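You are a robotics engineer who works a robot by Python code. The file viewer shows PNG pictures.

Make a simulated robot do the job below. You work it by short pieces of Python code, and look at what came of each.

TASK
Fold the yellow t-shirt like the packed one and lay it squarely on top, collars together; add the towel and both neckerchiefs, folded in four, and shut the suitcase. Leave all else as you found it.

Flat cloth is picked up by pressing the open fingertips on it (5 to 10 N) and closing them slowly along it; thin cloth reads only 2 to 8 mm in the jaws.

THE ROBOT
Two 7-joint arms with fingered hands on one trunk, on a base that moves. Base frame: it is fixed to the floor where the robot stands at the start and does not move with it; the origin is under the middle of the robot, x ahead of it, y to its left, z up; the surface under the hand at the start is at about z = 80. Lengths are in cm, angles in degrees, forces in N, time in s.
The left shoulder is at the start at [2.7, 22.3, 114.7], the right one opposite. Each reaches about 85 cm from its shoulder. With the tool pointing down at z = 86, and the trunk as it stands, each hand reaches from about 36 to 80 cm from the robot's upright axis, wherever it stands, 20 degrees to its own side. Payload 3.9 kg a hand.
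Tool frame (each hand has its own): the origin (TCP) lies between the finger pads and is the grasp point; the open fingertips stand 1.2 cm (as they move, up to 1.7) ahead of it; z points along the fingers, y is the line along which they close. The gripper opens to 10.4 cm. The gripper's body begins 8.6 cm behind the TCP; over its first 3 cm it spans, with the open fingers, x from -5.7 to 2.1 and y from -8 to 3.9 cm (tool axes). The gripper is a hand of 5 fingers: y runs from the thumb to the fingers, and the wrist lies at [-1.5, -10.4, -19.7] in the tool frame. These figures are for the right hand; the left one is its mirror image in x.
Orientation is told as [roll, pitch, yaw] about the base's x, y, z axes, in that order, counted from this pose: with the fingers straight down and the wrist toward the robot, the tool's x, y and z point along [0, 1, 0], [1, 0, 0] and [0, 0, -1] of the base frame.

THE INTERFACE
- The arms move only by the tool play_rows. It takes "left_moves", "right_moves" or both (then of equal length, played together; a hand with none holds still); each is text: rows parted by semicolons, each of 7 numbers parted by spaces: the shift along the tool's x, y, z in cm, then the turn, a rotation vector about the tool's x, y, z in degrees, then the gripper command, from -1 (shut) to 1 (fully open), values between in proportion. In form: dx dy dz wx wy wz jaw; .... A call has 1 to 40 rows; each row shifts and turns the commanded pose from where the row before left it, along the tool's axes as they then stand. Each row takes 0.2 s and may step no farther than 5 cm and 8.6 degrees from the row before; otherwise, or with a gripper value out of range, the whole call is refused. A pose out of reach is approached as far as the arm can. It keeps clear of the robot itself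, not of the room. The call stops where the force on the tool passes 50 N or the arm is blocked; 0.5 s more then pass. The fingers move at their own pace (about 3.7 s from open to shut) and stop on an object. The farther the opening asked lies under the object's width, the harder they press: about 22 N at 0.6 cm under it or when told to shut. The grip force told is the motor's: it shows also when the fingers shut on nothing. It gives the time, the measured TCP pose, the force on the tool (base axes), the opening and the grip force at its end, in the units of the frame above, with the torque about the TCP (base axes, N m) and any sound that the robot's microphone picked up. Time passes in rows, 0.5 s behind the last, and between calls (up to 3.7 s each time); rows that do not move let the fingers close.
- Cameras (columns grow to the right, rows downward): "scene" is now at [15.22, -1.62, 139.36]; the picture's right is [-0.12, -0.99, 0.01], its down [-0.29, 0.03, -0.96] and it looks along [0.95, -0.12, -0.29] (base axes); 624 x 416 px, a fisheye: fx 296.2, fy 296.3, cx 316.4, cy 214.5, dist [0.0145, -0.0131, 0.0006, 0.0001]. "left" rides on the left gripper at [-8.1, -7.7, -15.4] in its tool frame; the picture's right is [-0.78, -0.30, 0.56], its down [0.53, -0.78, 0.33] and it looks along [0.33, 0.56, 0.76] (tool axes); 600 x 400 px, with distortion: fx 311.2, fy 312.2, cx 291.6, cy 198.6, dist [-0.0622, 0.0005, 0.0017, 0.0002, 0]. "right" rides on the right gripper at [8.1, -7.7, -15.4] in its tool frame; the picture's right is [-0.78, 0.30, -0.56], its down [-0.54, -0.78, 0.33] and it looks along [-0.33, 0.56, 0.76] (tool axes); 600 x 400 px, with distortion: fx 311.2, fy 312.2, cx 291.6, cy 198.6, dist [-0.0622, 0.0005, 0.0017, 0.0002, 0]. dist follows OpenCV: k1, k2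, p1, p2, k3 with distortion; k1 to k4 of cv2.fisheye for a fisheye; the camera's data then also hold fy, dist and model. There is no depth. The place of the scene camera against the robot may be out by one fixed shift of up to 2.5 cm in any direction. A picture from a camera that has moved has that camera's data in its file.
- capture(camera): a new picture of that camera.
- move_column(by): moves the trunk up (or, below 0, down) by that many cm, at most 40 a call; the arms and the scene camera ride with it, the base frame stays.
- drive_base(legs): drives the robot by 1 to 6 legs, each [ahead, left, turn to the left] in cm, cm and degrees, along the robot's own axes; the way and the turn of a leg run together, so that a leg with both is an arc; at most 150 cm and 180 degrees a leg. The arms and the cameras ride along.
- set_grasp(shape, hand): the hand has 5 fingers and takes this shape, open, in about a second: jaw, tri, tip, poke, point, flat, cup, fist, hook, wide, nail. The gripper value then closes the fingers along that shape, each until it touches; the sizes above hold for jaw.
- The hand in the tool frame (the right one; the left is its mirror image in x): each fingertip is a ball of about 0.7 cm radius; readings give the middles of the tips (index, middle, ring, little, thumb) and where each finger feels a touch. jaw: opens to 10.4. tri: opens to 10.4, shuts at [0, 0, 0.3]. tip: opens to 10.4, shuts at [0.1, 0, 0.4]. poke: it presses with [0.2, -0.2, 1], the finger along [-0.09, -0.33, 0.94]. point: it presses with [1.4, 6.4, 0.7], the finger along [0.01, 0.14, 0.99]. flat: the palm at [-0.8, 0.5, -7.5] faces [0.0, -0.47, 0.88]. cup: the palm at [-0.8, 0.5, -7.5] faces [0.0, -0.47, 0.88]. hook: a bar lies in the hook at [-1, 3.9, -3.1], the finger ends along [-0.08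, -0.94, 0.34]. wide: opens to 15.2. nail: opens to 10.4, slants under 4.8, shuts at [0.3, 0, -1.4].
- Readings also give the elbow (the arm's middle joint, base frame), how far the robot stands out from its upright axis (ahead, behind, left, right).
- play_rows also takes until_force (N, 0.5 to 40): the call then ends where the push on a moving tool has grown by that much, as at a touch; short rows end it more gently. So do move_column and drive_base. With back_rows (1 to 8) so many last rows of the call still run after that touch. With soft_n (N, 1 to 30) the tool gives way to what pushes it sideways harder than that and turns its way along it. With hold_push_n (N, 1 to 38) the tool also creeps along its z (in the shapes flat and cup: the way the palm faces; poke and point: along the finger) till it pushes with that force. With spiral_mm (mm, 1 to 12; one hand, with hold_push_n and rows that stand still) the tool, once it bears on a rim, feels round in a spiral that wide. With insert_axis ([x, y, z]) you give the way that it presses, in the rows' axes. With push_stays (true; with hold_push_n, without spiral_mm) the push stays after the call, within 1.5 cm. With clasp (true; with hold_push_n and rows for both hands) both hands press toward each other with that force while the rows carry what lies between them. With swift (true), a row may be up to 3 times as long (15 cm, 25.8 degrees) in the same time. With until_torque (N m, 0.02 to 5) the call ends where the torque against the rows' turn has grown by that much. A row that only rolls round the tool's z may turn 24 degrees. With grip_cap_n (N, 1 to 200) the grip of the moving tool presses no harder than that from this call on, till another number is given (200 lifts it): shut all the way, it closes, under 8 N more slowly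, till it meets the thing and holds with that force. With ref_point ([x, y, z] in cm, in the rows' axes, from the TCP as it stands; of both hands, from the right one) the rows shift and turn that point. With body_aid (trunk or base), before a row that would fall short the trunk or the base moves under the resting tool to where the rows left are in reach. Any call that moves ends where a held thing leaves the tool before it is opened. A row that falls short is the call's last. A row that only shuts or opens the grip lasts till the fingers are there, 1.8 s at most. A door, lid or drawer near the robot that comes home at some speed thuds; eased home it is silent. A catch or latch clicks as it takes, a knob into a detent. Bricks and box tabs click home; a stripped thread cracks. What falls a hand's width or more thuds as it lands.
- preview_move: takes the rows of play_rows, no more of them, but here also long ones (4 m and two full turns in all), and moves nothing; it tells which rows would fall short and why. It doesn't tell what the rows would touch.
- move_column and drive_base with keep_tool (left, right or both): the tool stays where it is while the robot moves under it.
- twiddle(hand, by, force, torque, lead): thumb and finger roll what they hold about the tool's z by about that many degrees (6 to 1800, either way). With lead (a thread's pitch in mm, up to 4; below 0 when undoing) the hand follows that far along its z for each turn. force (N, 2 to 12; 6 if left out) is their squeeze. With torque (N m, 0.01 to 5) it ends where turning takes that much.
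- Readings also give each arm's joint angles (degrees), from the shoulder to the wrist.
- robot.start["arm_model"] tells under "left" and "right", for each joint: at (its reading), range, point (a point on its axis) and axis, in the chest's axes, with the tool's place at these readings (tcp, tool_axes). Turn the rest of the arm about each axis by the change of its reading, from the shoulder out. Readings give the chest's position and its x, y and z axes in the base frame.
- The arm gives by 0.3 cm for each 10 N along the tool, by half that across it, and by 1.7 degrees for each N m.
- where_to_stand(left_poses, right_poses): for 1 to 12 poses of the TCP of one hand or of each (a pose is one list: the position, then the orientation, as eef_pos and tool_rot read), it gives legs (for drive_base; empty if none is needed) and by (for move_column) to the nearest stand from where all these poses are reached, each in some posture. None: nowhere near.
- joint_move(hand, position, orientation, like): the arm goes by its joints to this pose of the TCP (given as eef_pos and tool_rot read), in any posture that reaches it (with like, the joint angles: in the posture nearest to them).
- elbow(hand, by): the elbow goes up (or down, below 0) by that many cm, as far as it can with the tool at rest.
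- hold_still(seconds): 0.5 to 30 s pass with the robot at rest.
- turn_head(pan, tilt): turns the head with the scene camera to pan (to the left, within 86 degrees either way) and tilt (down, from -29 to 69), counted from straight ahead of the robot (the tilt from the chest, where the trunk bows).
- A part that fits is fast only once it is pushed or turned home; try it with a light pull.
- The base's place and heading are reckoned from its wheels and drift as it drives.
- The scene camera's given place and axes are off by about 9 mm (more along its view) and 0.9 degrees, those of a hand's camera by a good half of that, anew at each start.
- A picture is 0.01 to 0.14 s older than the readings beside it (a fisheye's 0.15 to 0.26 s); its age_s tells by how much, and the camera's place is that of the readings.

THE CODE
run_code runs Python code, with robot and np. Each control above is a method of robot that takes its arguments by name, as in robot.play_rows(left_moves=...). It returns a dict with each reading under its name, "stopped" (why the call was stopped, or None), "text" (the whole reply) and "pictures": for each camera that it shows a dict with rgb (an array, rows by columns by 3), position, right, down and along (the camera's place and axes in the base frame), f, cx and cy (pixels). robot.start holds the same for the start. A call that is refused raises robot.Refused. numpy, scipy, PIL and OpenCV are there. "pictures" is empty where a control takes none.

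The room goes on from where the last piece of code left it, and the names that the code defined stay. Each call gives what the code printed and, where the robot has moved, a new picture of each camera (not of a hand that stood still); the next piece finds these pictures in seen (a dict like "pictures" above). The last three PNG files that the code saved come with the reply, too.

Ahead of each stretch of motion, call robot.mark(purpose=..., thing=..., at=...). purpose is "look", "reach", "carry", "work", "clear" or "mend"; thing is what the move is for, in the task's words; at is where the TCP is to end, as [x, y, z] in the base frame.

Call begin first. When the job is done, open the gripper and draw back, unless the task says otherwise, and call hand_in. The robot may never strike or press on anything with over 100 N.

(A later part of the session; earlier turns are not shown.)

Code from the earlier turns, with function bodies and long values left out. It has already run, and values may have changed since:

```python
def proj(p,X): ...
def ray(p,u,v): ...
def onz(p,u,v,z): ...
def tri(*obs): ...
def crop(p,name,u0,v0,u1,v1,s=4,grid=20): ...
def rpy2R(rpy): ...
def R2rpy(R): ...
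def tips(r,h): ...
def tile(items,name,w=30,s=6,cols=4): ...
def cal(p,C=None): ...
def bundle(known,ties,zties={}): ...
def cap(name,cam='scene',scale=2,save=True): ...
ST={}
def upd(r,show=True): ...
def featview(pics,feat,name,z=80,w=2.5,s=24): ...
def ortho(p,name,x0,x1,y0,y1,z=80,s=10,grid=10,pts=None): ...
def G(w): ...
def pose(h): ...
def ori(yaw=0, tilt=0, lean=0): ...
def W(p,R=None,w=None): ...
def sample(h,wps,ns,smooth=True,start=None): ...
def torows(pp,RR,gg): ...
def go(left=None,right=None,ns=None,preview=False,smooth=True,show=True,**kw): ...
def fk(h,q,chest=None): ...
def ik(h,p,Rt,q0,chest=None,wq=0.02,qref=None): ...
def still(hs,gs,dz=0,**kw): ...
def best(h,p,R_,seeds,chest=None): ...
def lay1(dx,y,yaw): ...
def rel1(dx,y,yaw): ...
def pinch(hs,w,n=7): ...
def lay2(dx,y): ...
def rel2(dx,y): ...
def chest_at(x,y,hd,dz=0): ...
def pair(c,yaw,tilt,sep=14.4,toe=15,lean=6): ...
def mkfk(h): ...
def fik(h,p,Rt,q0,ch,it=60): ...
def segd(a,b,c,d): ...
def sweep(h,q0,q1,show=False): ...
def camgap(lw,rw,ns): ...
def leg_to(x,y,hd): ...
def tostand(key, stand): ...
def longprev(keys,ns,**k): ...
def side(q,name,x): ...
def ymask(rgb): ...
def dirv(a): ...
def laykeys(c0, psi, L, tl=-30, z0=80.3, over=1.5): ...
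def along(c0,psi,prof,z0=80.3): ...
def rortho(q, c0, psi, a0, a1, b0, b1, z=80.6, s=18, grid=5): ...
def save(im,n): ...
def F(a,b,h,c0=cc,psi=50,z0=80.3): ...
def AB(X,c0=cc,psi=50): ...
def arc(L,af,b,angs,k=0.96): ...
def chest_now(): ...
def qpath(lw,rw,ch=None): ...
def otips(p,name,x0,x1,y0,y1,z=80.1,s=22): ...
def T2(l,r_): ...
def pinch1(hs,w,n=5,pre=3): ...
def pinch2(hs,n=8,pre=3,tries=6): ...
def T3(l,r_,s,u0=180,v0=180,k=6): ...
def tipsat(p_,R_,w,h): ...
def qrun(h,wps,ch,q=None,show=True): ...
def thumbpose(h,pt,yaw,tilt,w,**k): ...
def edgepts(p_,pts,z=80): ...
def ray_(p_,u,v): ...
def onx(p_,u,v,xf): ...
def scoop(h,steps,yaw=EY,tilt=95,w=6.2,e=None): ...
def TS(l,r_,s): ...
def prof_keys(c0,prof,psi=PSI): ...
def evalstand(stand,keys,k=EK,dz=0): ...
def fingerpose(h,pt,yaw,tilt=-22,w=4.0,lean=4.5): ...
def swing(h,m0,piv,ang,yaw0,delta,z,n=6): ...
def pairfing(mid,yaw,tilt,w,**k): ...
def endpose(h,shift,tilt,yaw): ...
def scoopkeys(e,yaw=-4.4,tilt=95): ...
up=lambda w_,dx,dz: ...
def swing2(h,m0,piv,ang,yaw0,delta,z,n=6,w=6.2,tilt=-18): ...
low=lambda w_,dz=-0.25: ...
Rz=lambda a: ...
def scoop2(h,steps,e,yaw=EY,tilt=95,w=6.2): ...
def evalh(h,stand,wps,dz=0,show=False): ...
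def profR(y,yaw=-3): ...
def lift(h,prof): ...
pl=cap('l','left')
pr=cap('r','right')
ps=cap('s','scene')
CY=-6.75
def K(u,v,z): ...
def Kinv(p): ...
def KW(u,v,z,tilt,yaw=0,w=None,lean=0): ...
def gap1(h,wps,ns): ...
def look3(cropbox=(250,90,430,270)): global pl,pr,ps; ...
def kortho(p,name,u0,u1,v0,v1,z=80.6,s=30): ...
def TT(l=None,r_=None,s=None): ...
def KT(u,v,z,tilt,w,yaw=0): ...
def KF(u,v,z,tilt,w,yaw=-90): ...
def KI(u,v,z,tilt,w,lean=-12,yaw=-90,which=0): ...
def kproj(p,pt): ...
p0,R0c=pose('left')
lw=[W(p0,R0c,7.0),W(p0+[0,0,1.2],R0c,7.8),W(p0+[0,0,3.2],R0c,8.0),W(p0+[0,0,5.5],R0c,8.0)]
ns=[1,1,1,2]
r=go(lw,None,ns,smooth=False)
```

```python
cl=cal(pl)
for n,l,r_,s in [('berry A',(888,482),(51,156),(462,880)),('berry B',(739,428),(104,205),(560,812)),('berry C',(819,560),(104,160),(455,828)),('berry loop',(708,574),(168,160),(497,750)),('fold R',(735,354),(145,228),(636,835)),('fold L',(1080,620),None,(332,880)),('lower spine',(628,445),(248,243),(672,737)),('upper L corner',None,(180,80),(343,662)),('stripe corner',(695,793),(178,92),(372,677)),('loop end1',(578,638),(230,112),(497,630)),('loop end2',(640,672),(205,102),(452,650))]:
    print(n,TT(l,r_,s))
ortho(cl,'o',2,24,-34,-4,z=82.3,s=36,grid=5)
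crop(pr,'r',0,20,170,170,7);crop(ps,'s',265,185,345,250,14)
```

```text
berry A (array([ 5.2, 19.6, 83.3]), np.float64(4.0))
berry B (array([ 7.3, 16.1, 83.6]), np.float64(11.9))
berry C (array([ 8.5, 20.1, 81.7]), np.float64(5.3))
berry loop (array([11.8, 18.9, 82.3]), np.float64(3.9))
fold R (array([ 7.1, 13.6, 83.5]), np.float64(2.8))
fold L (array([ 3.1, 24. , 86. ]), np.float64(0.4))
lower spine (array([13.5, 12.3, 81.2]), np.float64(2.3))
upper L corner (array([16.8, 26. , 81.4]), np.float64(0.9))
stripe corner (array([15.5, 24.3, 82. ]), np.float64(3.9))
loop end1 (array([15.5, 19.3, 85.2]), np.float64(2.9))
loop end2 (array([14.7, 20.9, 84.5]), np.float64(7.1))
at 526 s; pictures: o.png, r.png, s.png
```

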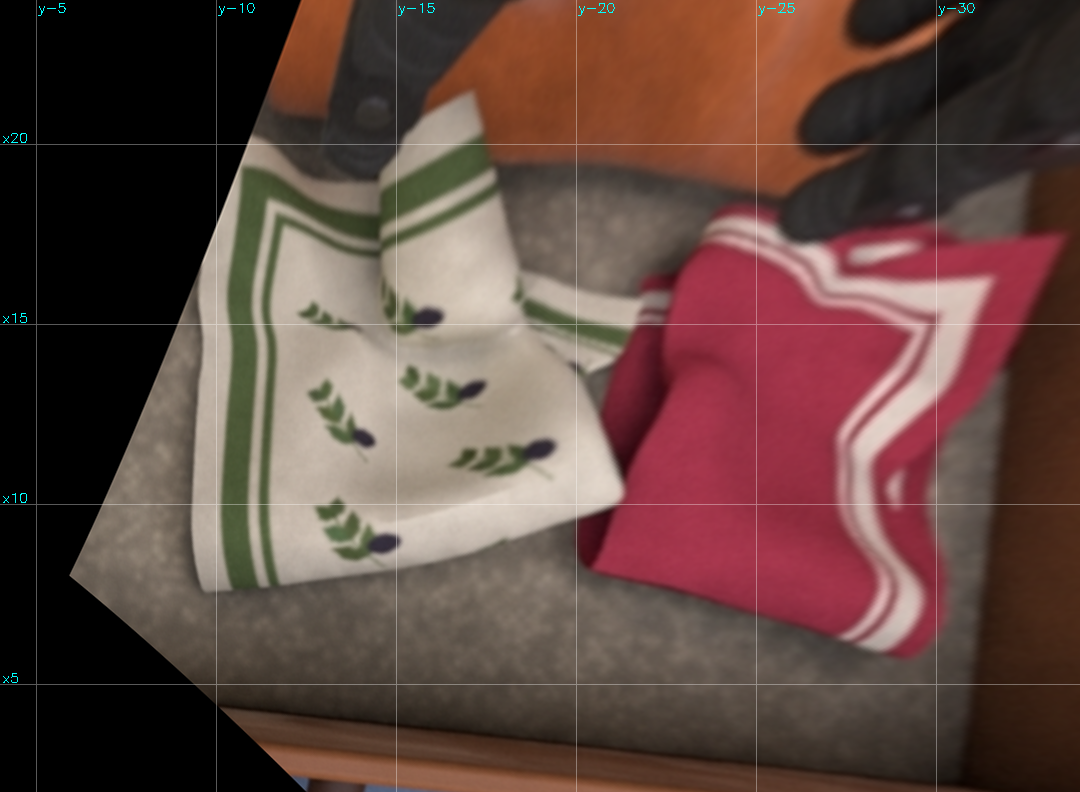

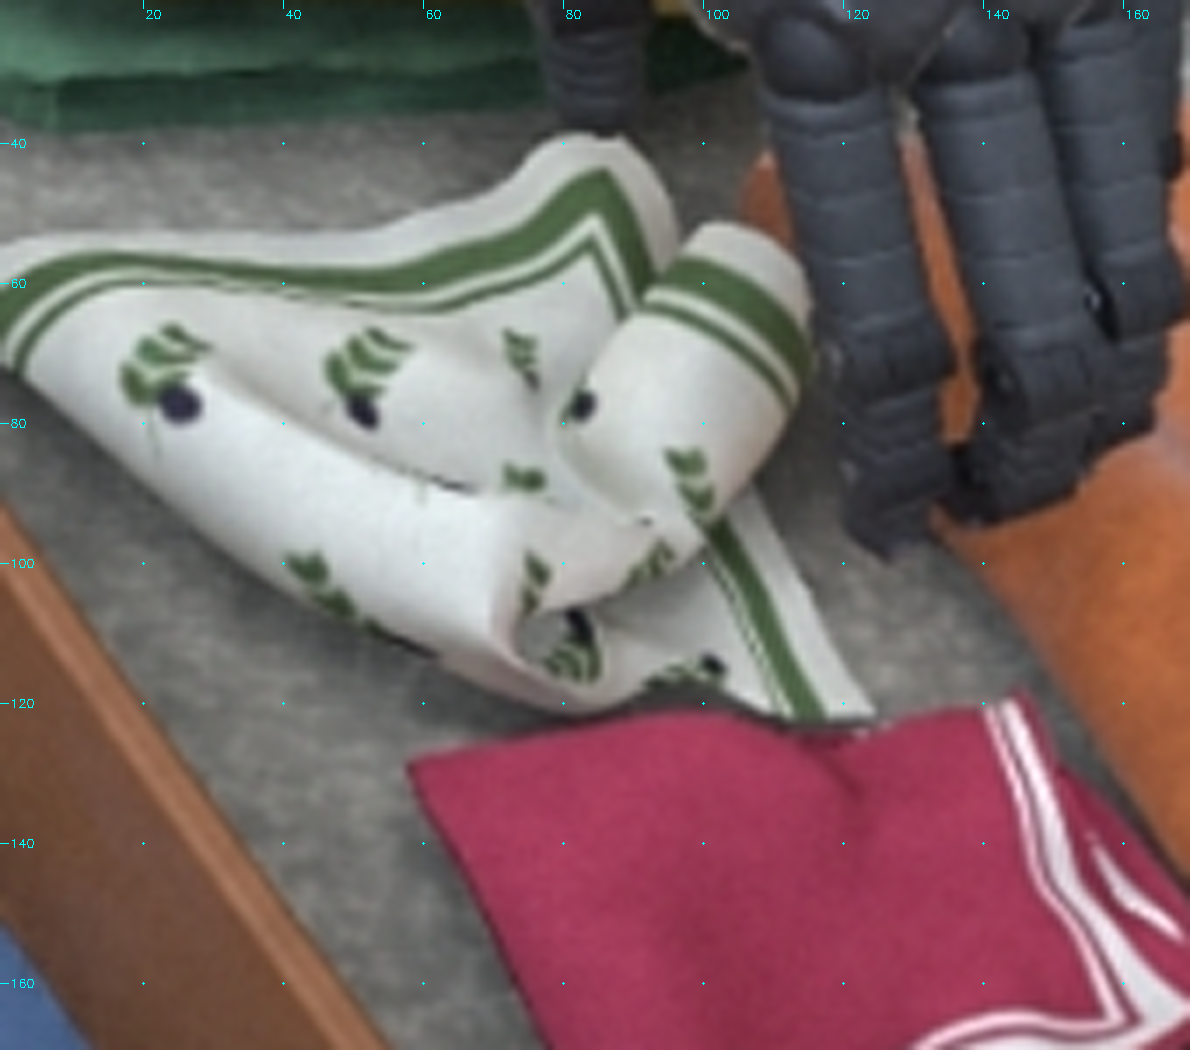

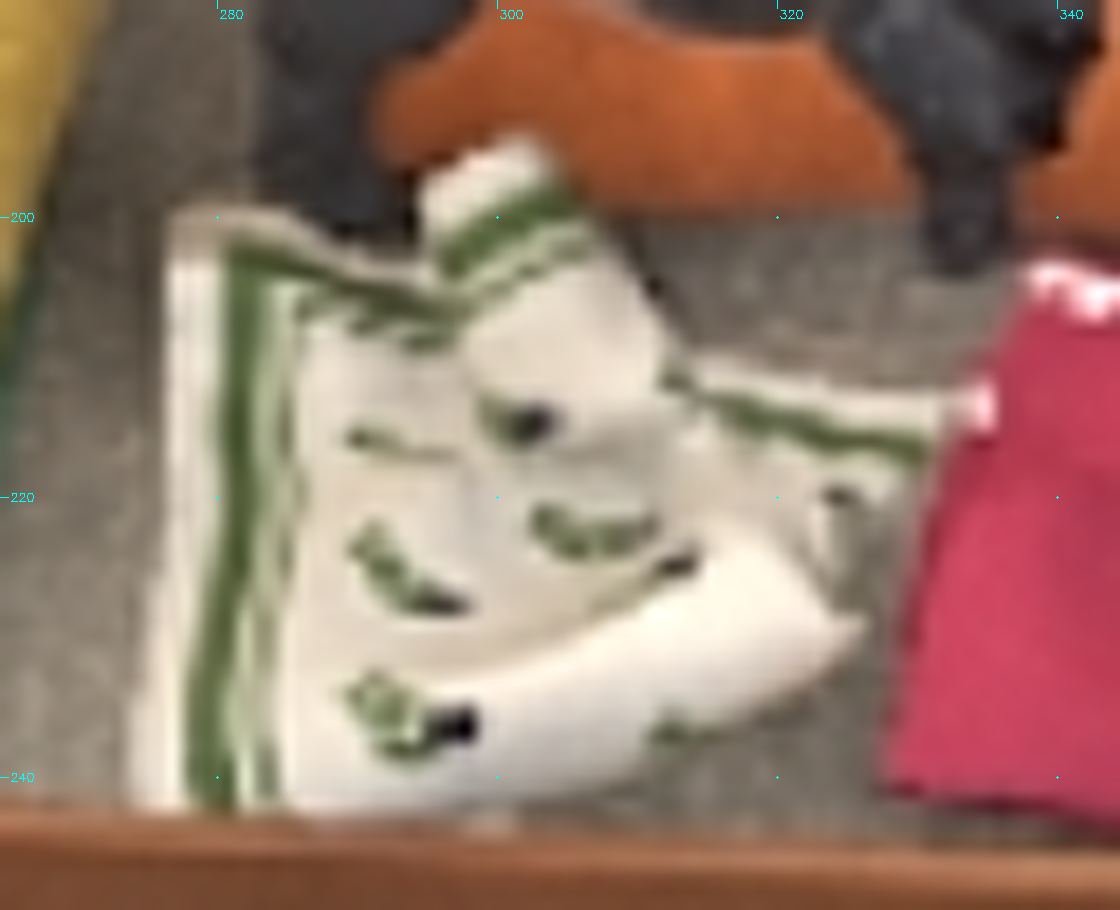

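```python
def KL(u,v,z,yaw,tilt,lean,w=None): return W(K(u,v,z),ori(CY+yaw,tilt,-lean),w)
lw=[KL(13.6,19.1,87.6,-60,-4,-14,4.6),KL(13.6,19.1,84.4,-58,-4,-14,4.4)];ns=[7,5]
for w_ in lw: print(Kinv(w_[0]),[Kinv(t).tolist() for t in tipsat(w_[0],w_[1],w_[2],'left')])
qpath(lw+[KL(10,16.5,87,-80,-30,-5),KL(12,13.8,84.2,-90,-48,0)],None)
r=go(lw,None,ns,preview=True)
if 'every row is in reach' in r['text']:
    robot.mark(purpose='mend',thing='white neckerchief',at=[float(v) for v in lw[-1][0].round(1)])
    r=go(lw,None,ns);look3((220,90,400,270))
```

```text
[13.6 19.1 87.6] [[14.7, 16.3, 86.9], [16.1, 17.1, 87.2], [17.5, 17.8, 88.1], [18.6, 18.2, 89.6], [12.1, 21.8, 87.6]]
[13.6 19.1 84.4] [[14.7, 16.4, 83.7], [16.1, 17.3, 84.0], [17.5, 18.0, 84.9], [18.6, 18.5, 86.4], [12.1, 21.7, 84.4]]
left [ 17.1 -15.5  87.6] [ 78.  27. -81.  92.  63. -59.  -1.] 0.0 50.0 elb [ -3.  19. 107.]
left [ 17.1 -15.5  84.4] [ 76.  26. -83.  90.  59. -56.   2.] 0.0 49.0 elb [ -3.  18. 106.]
left [ 13.2 -17.7  87. ] [ 89.   9. -94.  73.  86. -77. -22.] 0.0 32.0 elb [ -0.   9. 112.]
left [ 14.8 -20.6  84.2] [ 86. -15. -98.  36.  83. -89. -40.] 0.0 8.0 elb [ -3.  -5. 110.]
every row is in reach
left fingertips at the last pose, as now bent (base frame): [[18.7, -20.0, 83.5], [20.2, -19.3, 83.9], [21.6, -18.7, 84.7], [22.5, -18.2, 86.3], [15.1, -11.1, 84.4]]
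t 528.3 stopped: None | base [-37.21, -14.22, -3.9] trunk [-26.4, 12.7]
  left [17.08, -15.53, 84.38] [14.0, 4.3, -64.9] F [-0.1, -0.1, 0.6] w 4.47 g 0.0 elb [-3.5, 18.4, 105.0] q [74.1, 26.1, -80.8, 90.3, 58.3, -58.1, 0.8]
  right [3.01, -45.22, 102.06] [-0.1, -9.7, 18.4] F [0.1, 0.0, -0.1] w 4.95 g 0.2 elb [-32.3, -69.2, 112.1] q [56.8, 80.8, -39.3, 129.7, 74.8, -62.1, 27.0]
  > left joints allow a turn about the tool's z of: [100.0, -180.0]
at 528 s; pictures: scene, left, l.png, r.png, s.png
```

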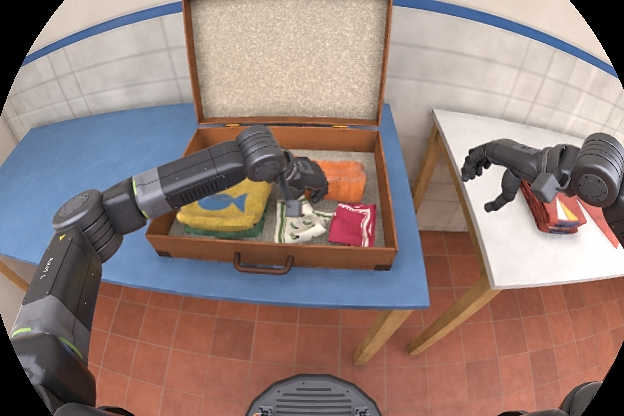

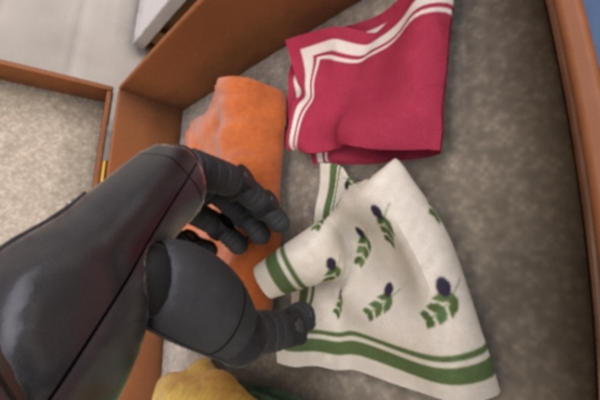

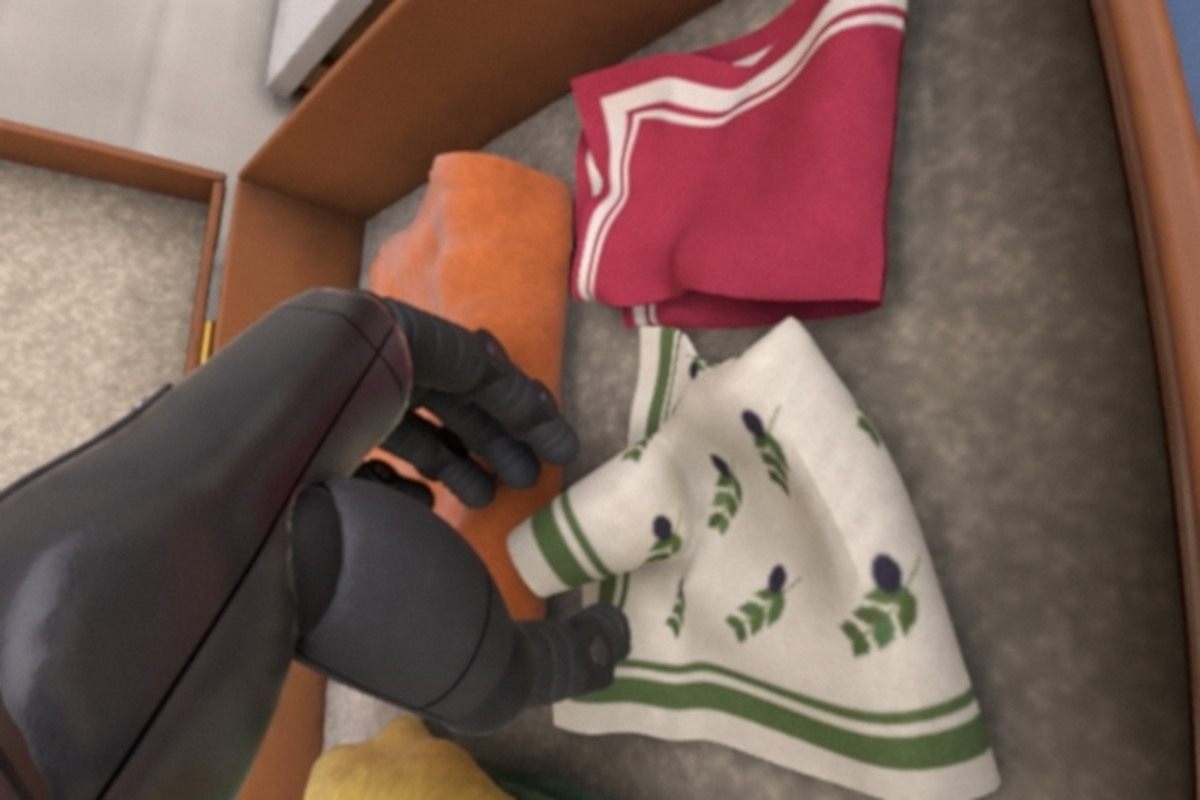

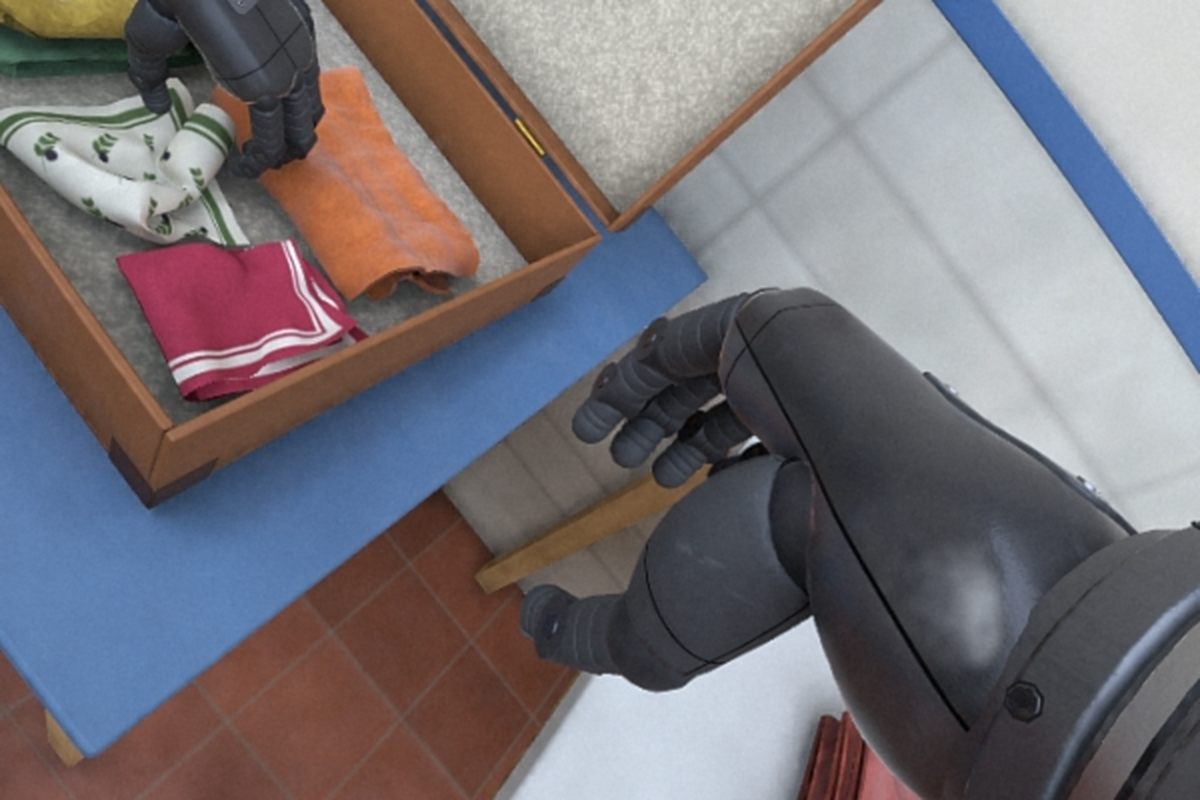

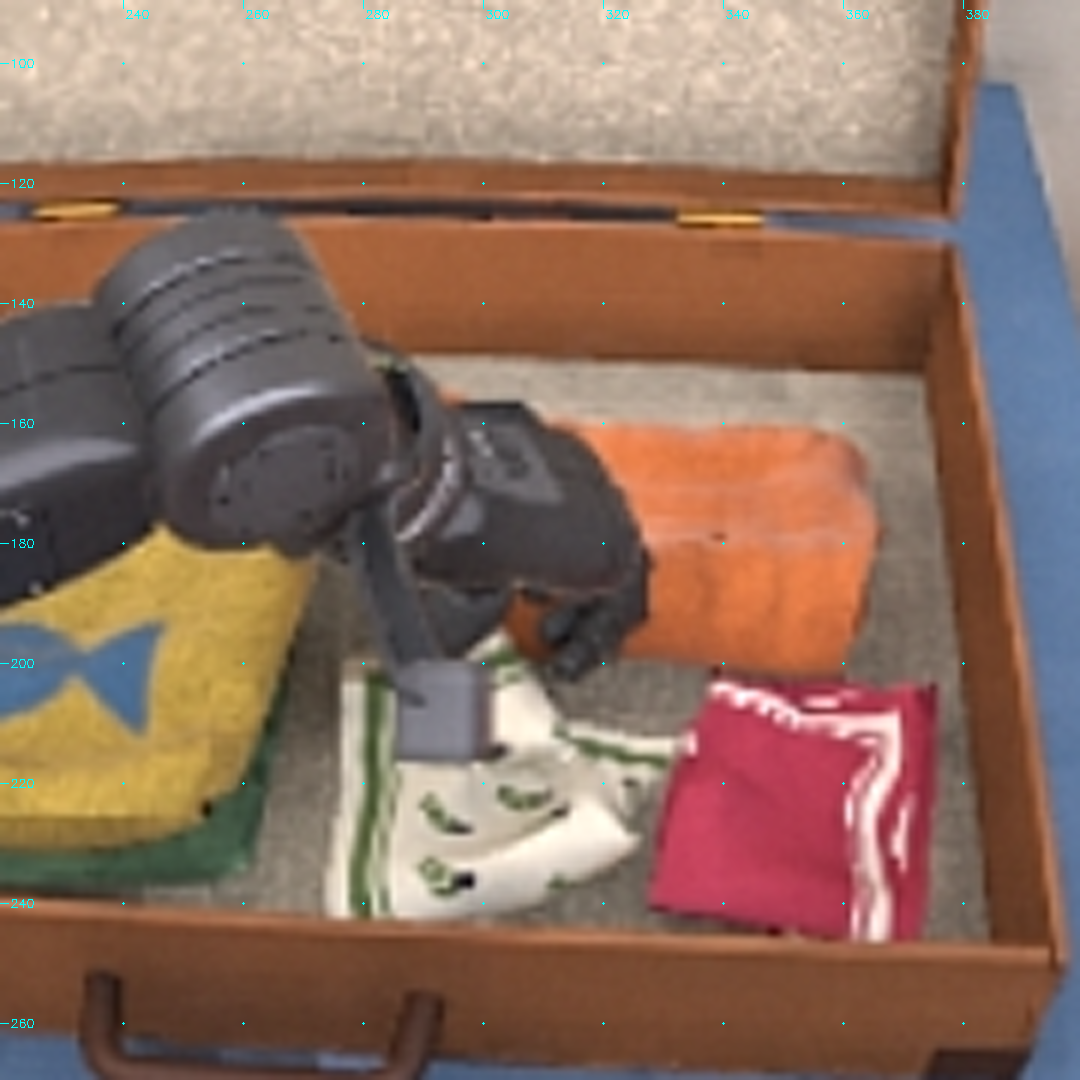

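```python
robot.mark(purpose='mend',thing='white neckerchief',at=[17.0,-15.6,84.1])
lw=[KL(13.5,19.1,84.1,-58,-4,-14,3.2)];r=go(lw,None,[3],show=False)
r=still(['left'],[-1,-1]);look3((220,90,400,270))
```

```text
t 532.5 stopped: None | base [-37.21, -14.22, -3.9] trunk [-26.4, 12.7]
  left [17.05, -15.55, 84.09] [14.2, 3.7, -64.9] F [0.0, -0.5, 0.5] w 0.0 g 22.1 elb [-3.7, 18.5, 104.8] q [73.6, 26.3, -80.8, 90.6, 57.5, -57.3, 1.0]
  right [3.0, -45.23, 102.06] [-0.1, -9.7, 18.4] F [0.2, -0.2, 0.1] w 4.95 g 0.1 elb [-32.3, -69.2, 112.1] q [56.8, 80.8, -39.3, 129.7, 74.8, -62.1, 27.0]
  > left_mean force: [-0.13, -0.49, 0.57]
  > right_mean force: [0.12, -0.07, -0.08]
  > left joints allow a turn about the tool's z of: [100.0, -110.0]
at 533 s; pictures: scene, left, l.png, r.png, s.png
```

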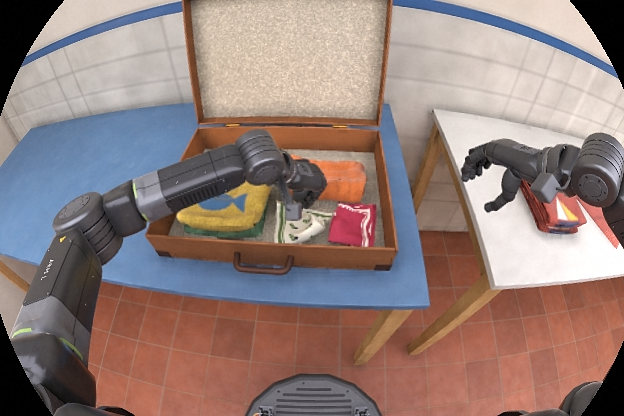

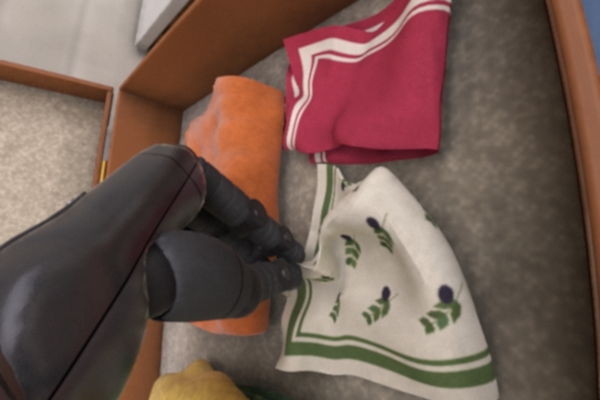

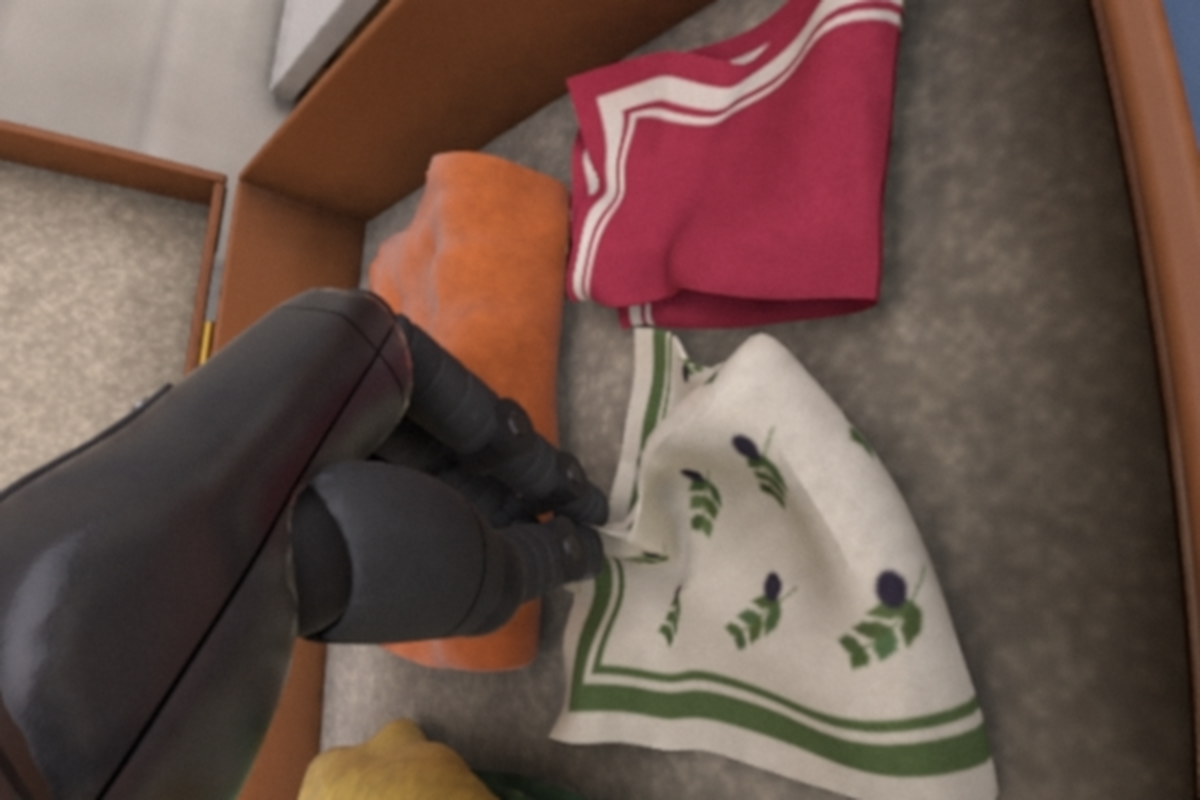

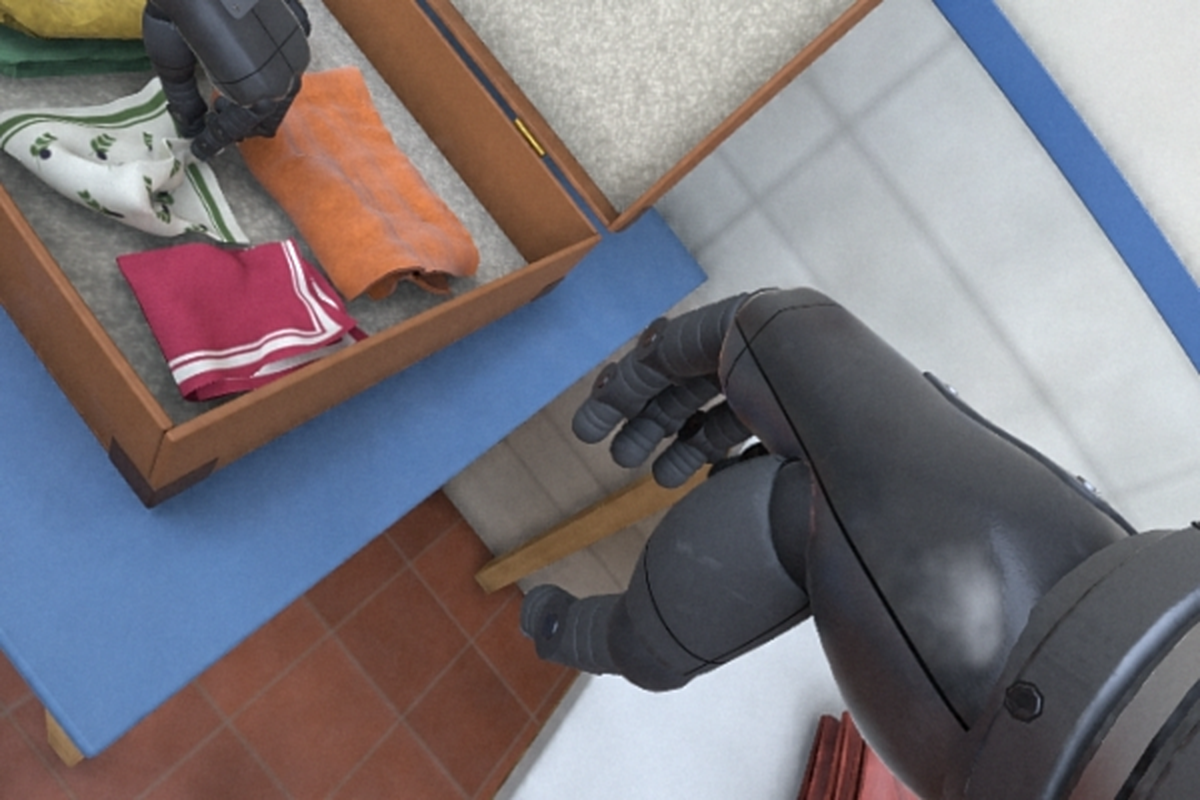

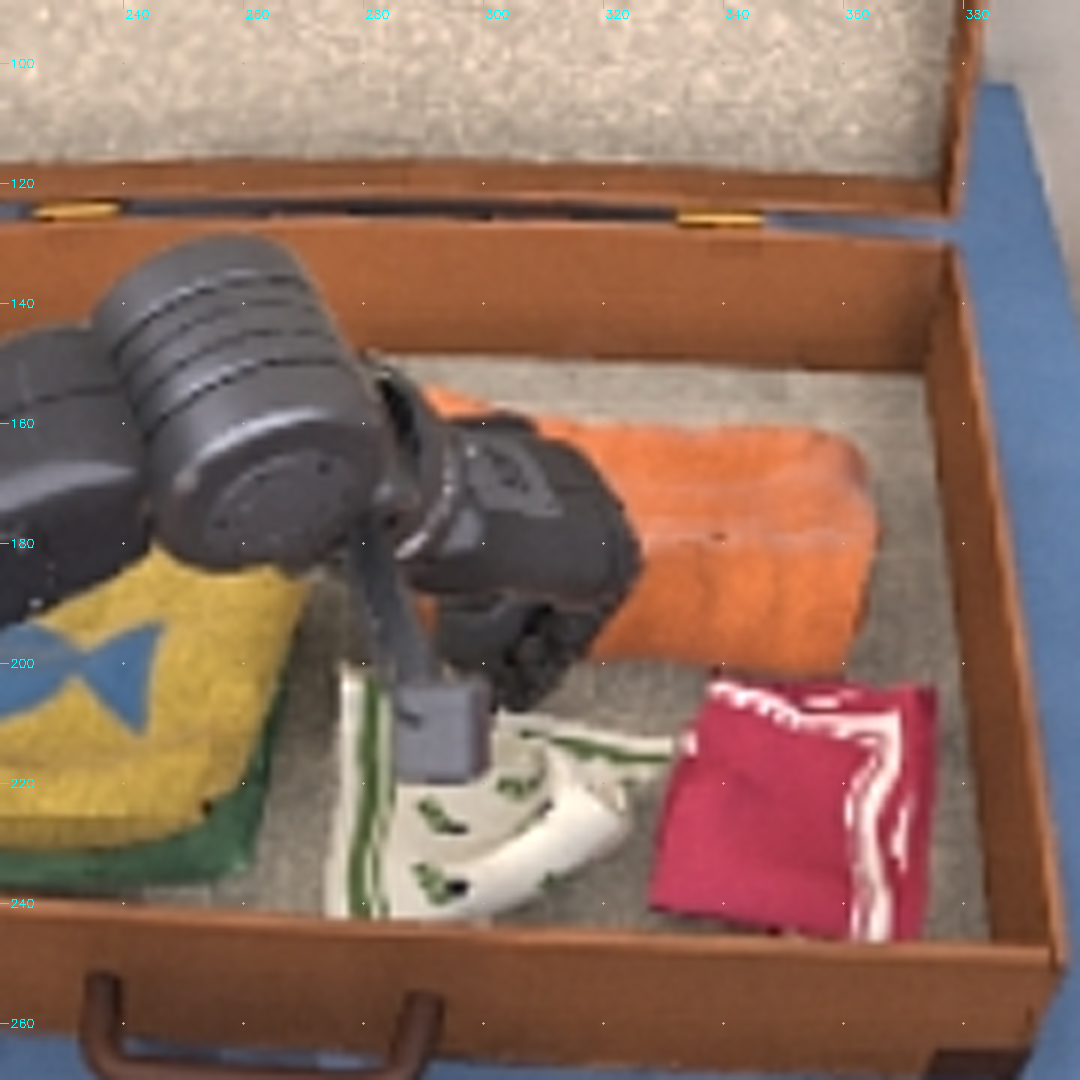

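```python
lw=[KL(12.6,18.6,86.2,-62,-10,-11),KL(10.8,16.2,86.4,-74,-24,-5)];ns=[4,6]
robot.mark(purpose='mend',thing='white neckerchief',at=[float(v) for v in lw[-1][0].round(1)])
r=go(lw,None,ns);look3((220,90,400,270))
```

```text
t 535.1 stopped: None | base [-37.21, -14.22, -3.9] trunk [-26.4, 12.7]
  left [13.82, -18.17, 86.37] [5.0, 24.2, -80.6] F [0.0, 0.5, 0.5] w 0.0 g 22.3 elb [-0.9, 10.3, 108.7] q [82.4, 11.7, -83.6, 74.4, 77.8, -77.4, -17.2]
  right [3.0, -45.27, 102.04] [-0.1, -9.7, 18.4] F [0.2, -0.2, 0.0] w 4.95 g 0.0 elb [-32.3, -69.2, 112.1] q [56.9, 80.8, -39.3, 129.7, 74.8, -62.3, 27.1]
  > left joints allow a turn about the tool's z of: [50.0, -140.0]
at 535 s; pictures: scene, left, l.png, r.png, s.png
```

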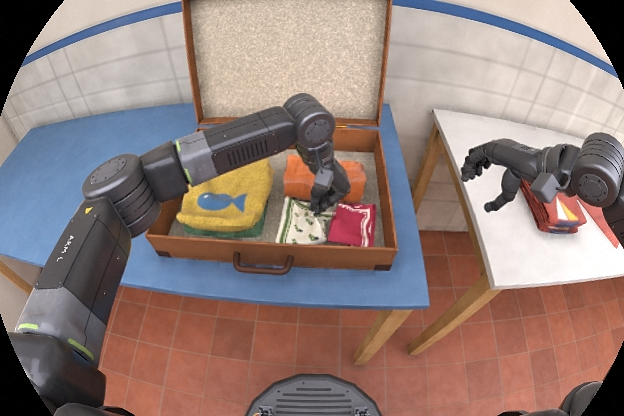

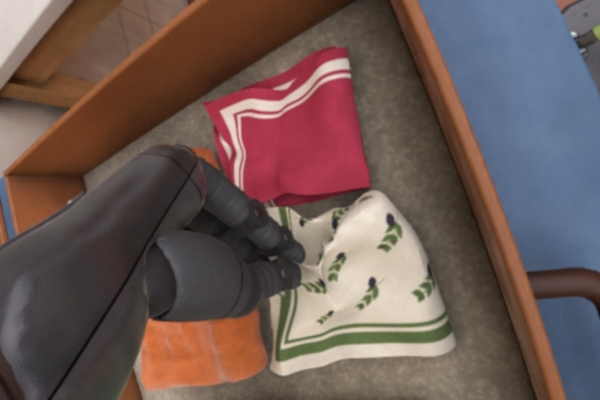

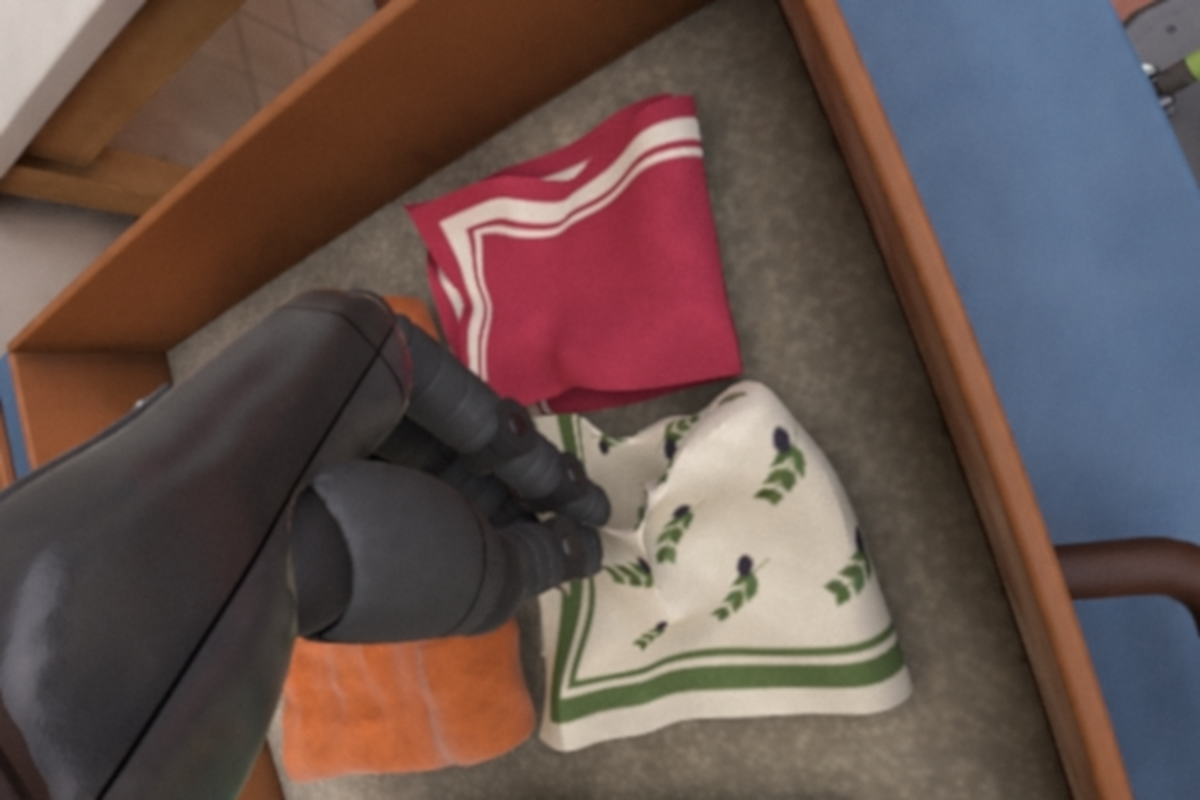

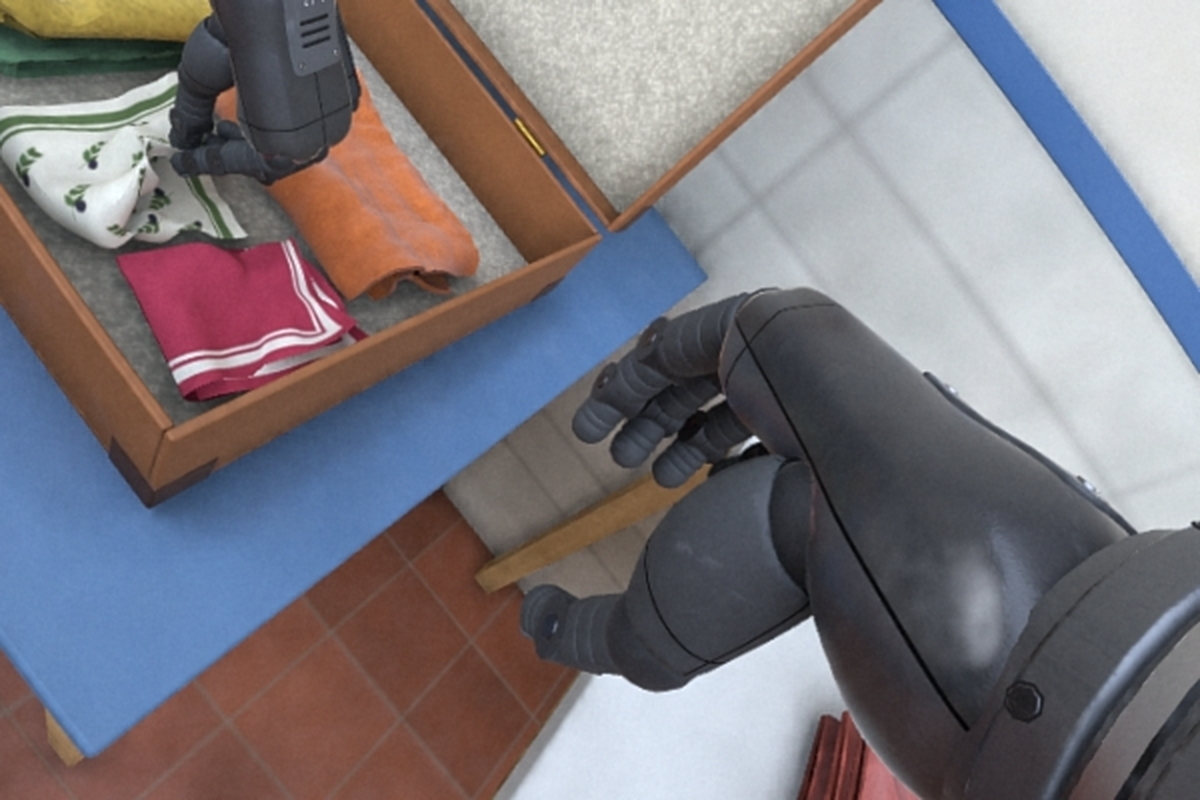

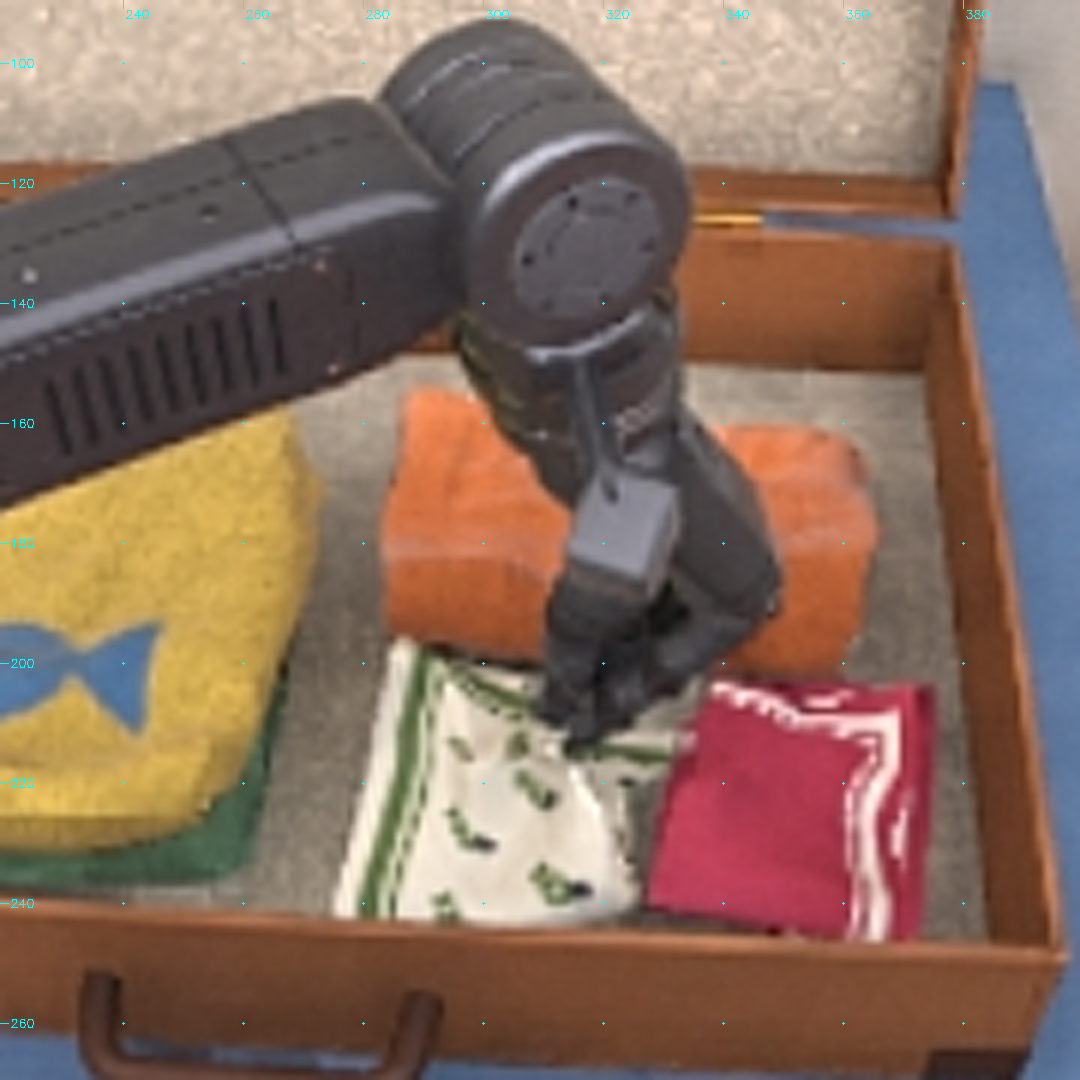

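```python
cl=cal(pl)
for n,l,r_,s in [('upper L corner',(558,752),(176,72),(397,640)),('stripe corner',(555,720),(178,88),(420,645)),('fold L',(910,700),None,(335,912)),('berry B',(781,438),(80,207),(580,890)),('berry C',(745,565),None,(485,843)),('lower spine',(535,417),(247,236),(672,732)),('fold R',(755,381),(110,247),(635,905))]:
    print(n,TT(l,r_,s))
print(Kinv(pose('left')[0]))
crop(pr,'r',0,20,170,170,7);crop(pl,'l',240,170,480,400,4)
```

```text
upper L corner (array([14.4, 23.1, 85.1]), np.float64(2.1))
stripe corner (array([14.2, 22.2, 84.8]), np.float64(2.2))
fold L (array([ 3.9, 24.1, 82.3]), np.float64(5.6))
berry B (array([ 4.7, 15.5, 83.6]), np.float64(3.5))
berry C (array([ 7.3, 19.1, 82.4]), np.float64(3.4))
lower spine (array([13.4, 12.3, 81.7]), np.float64(3.3))
fold R (array([ 5.2, 13.6, 82.2]), np.float64(2.6))
[10.7 16.1 86.4]
at 535 s; pictures: r.png, l.png
```

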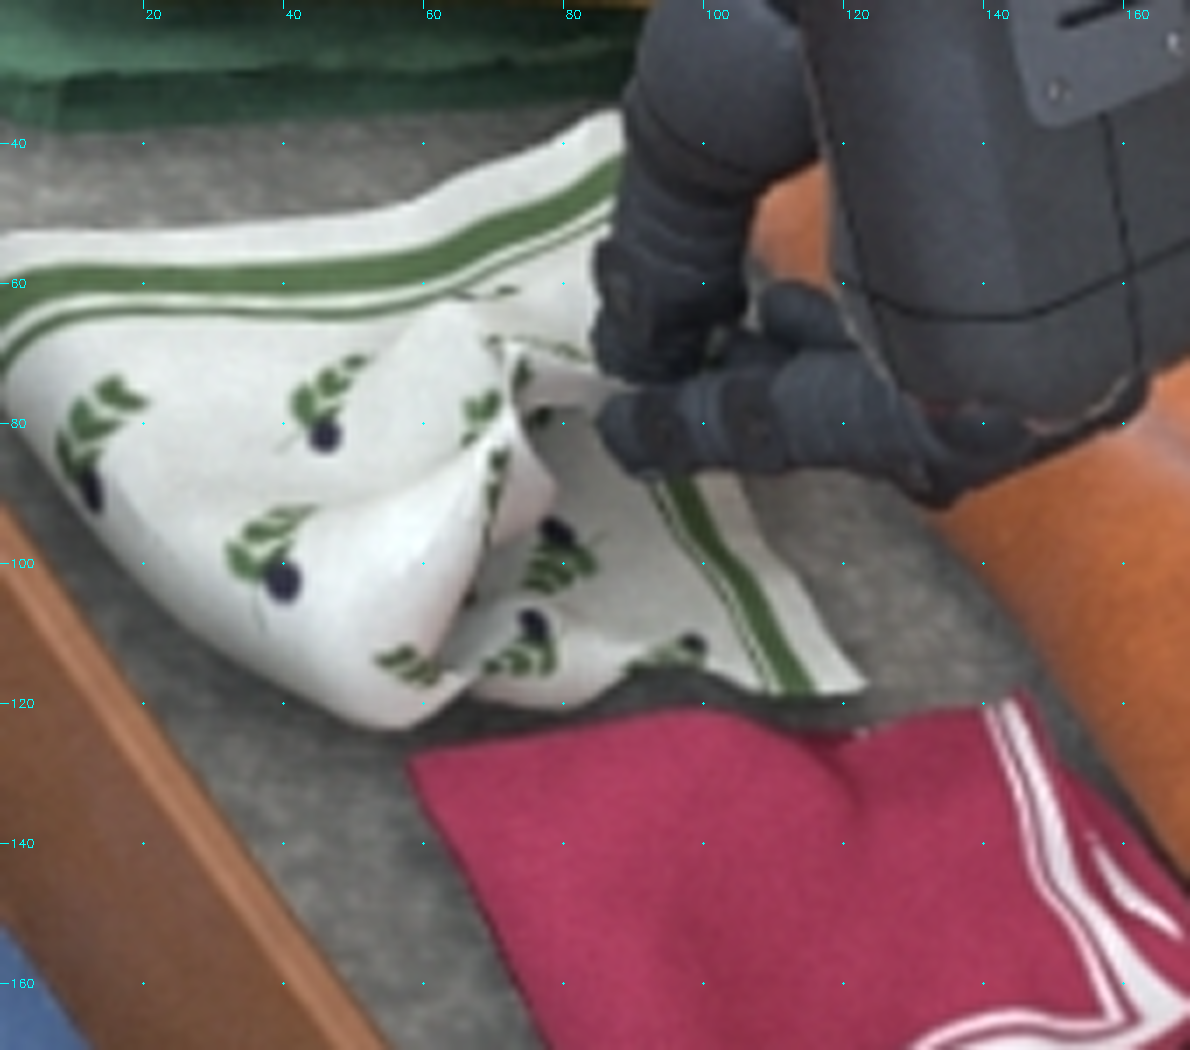

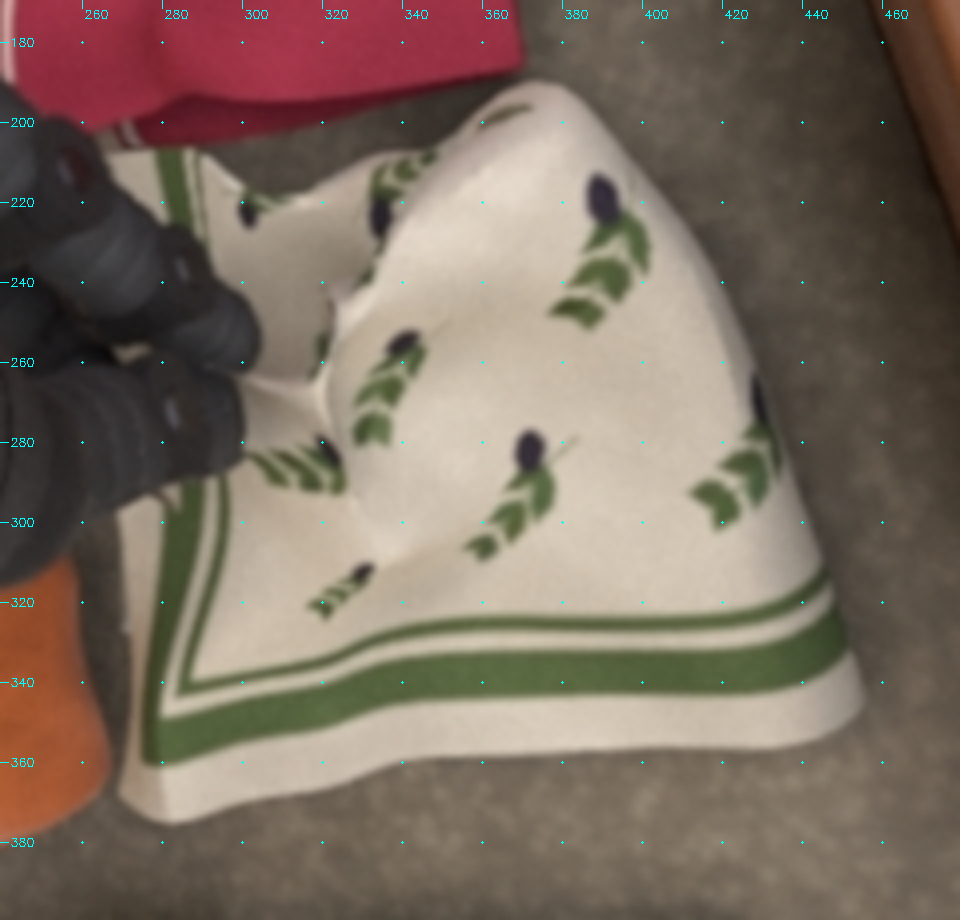

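```python
lw=[KL(11.6,15.4,84.3,-68,-40,0)];ns=[6]
for w_ in lw: print(Kinv(w_[0]),[Kinv(t).tolist() for t in tipsat(w_[0],w_[1],0,'left')])
r=go(lw,None,ns,preview=True)
if 'every row is in reach' in r['text']:
    robot.mark(purpose='mend',thing='white neckerchief',at=[float(v) for v in lw[-1][0].round(1)])
    r=go(lw,None,ns);look3((220,90,400,270))
```

```text
[11.6 15.4 84.3] [[11.1, 14.9, 83.5], [12.7, 15.6, 83.5], [14.4, 15.9, 83.8], [16.1, 15.7, 84.7], [11.3, 16.1, 84.6]]
every row is in reach
left fingertips at the last pose, as now bent (base frame): [[14.0, -19.2, 83.6], [15.9, -18.3, 83.9], [17.3, -18.3, 84.3], [19.1, -18.6, 85.1], [14.5, -18.4, 84.3]]
t 536.8 stopped: None | base [-37.21, -14.22, -3.9] trunk [-26.4, 12.7]
  left [14.66, -18.97, 84.28] [-0.2, 40.2, -74.8] F [-0.2, 0.2, 0.6] w 0.0 g 22.0 elb [-1.5, 0.7, 109.0] q [83.2, -4.9, -87.6, 46.1, 79.5, -88.3, -19.4]
  right [3.0, -45.27, 102.04] [-0.1, -9.7, 18.4] F [0.2, -0.2, 0.0] w 4.95 g 0.0 elb [-32.2, -69.2, 112.0] q [56.9, 80.7, -39.3, 129.8, 74.7, -62.4, 27.2]
  > left joints allow a turn about the tool's z of: [20.0, -100.0]
at 537 s; pictures: scene, left, l.png, r.png, s.png
```

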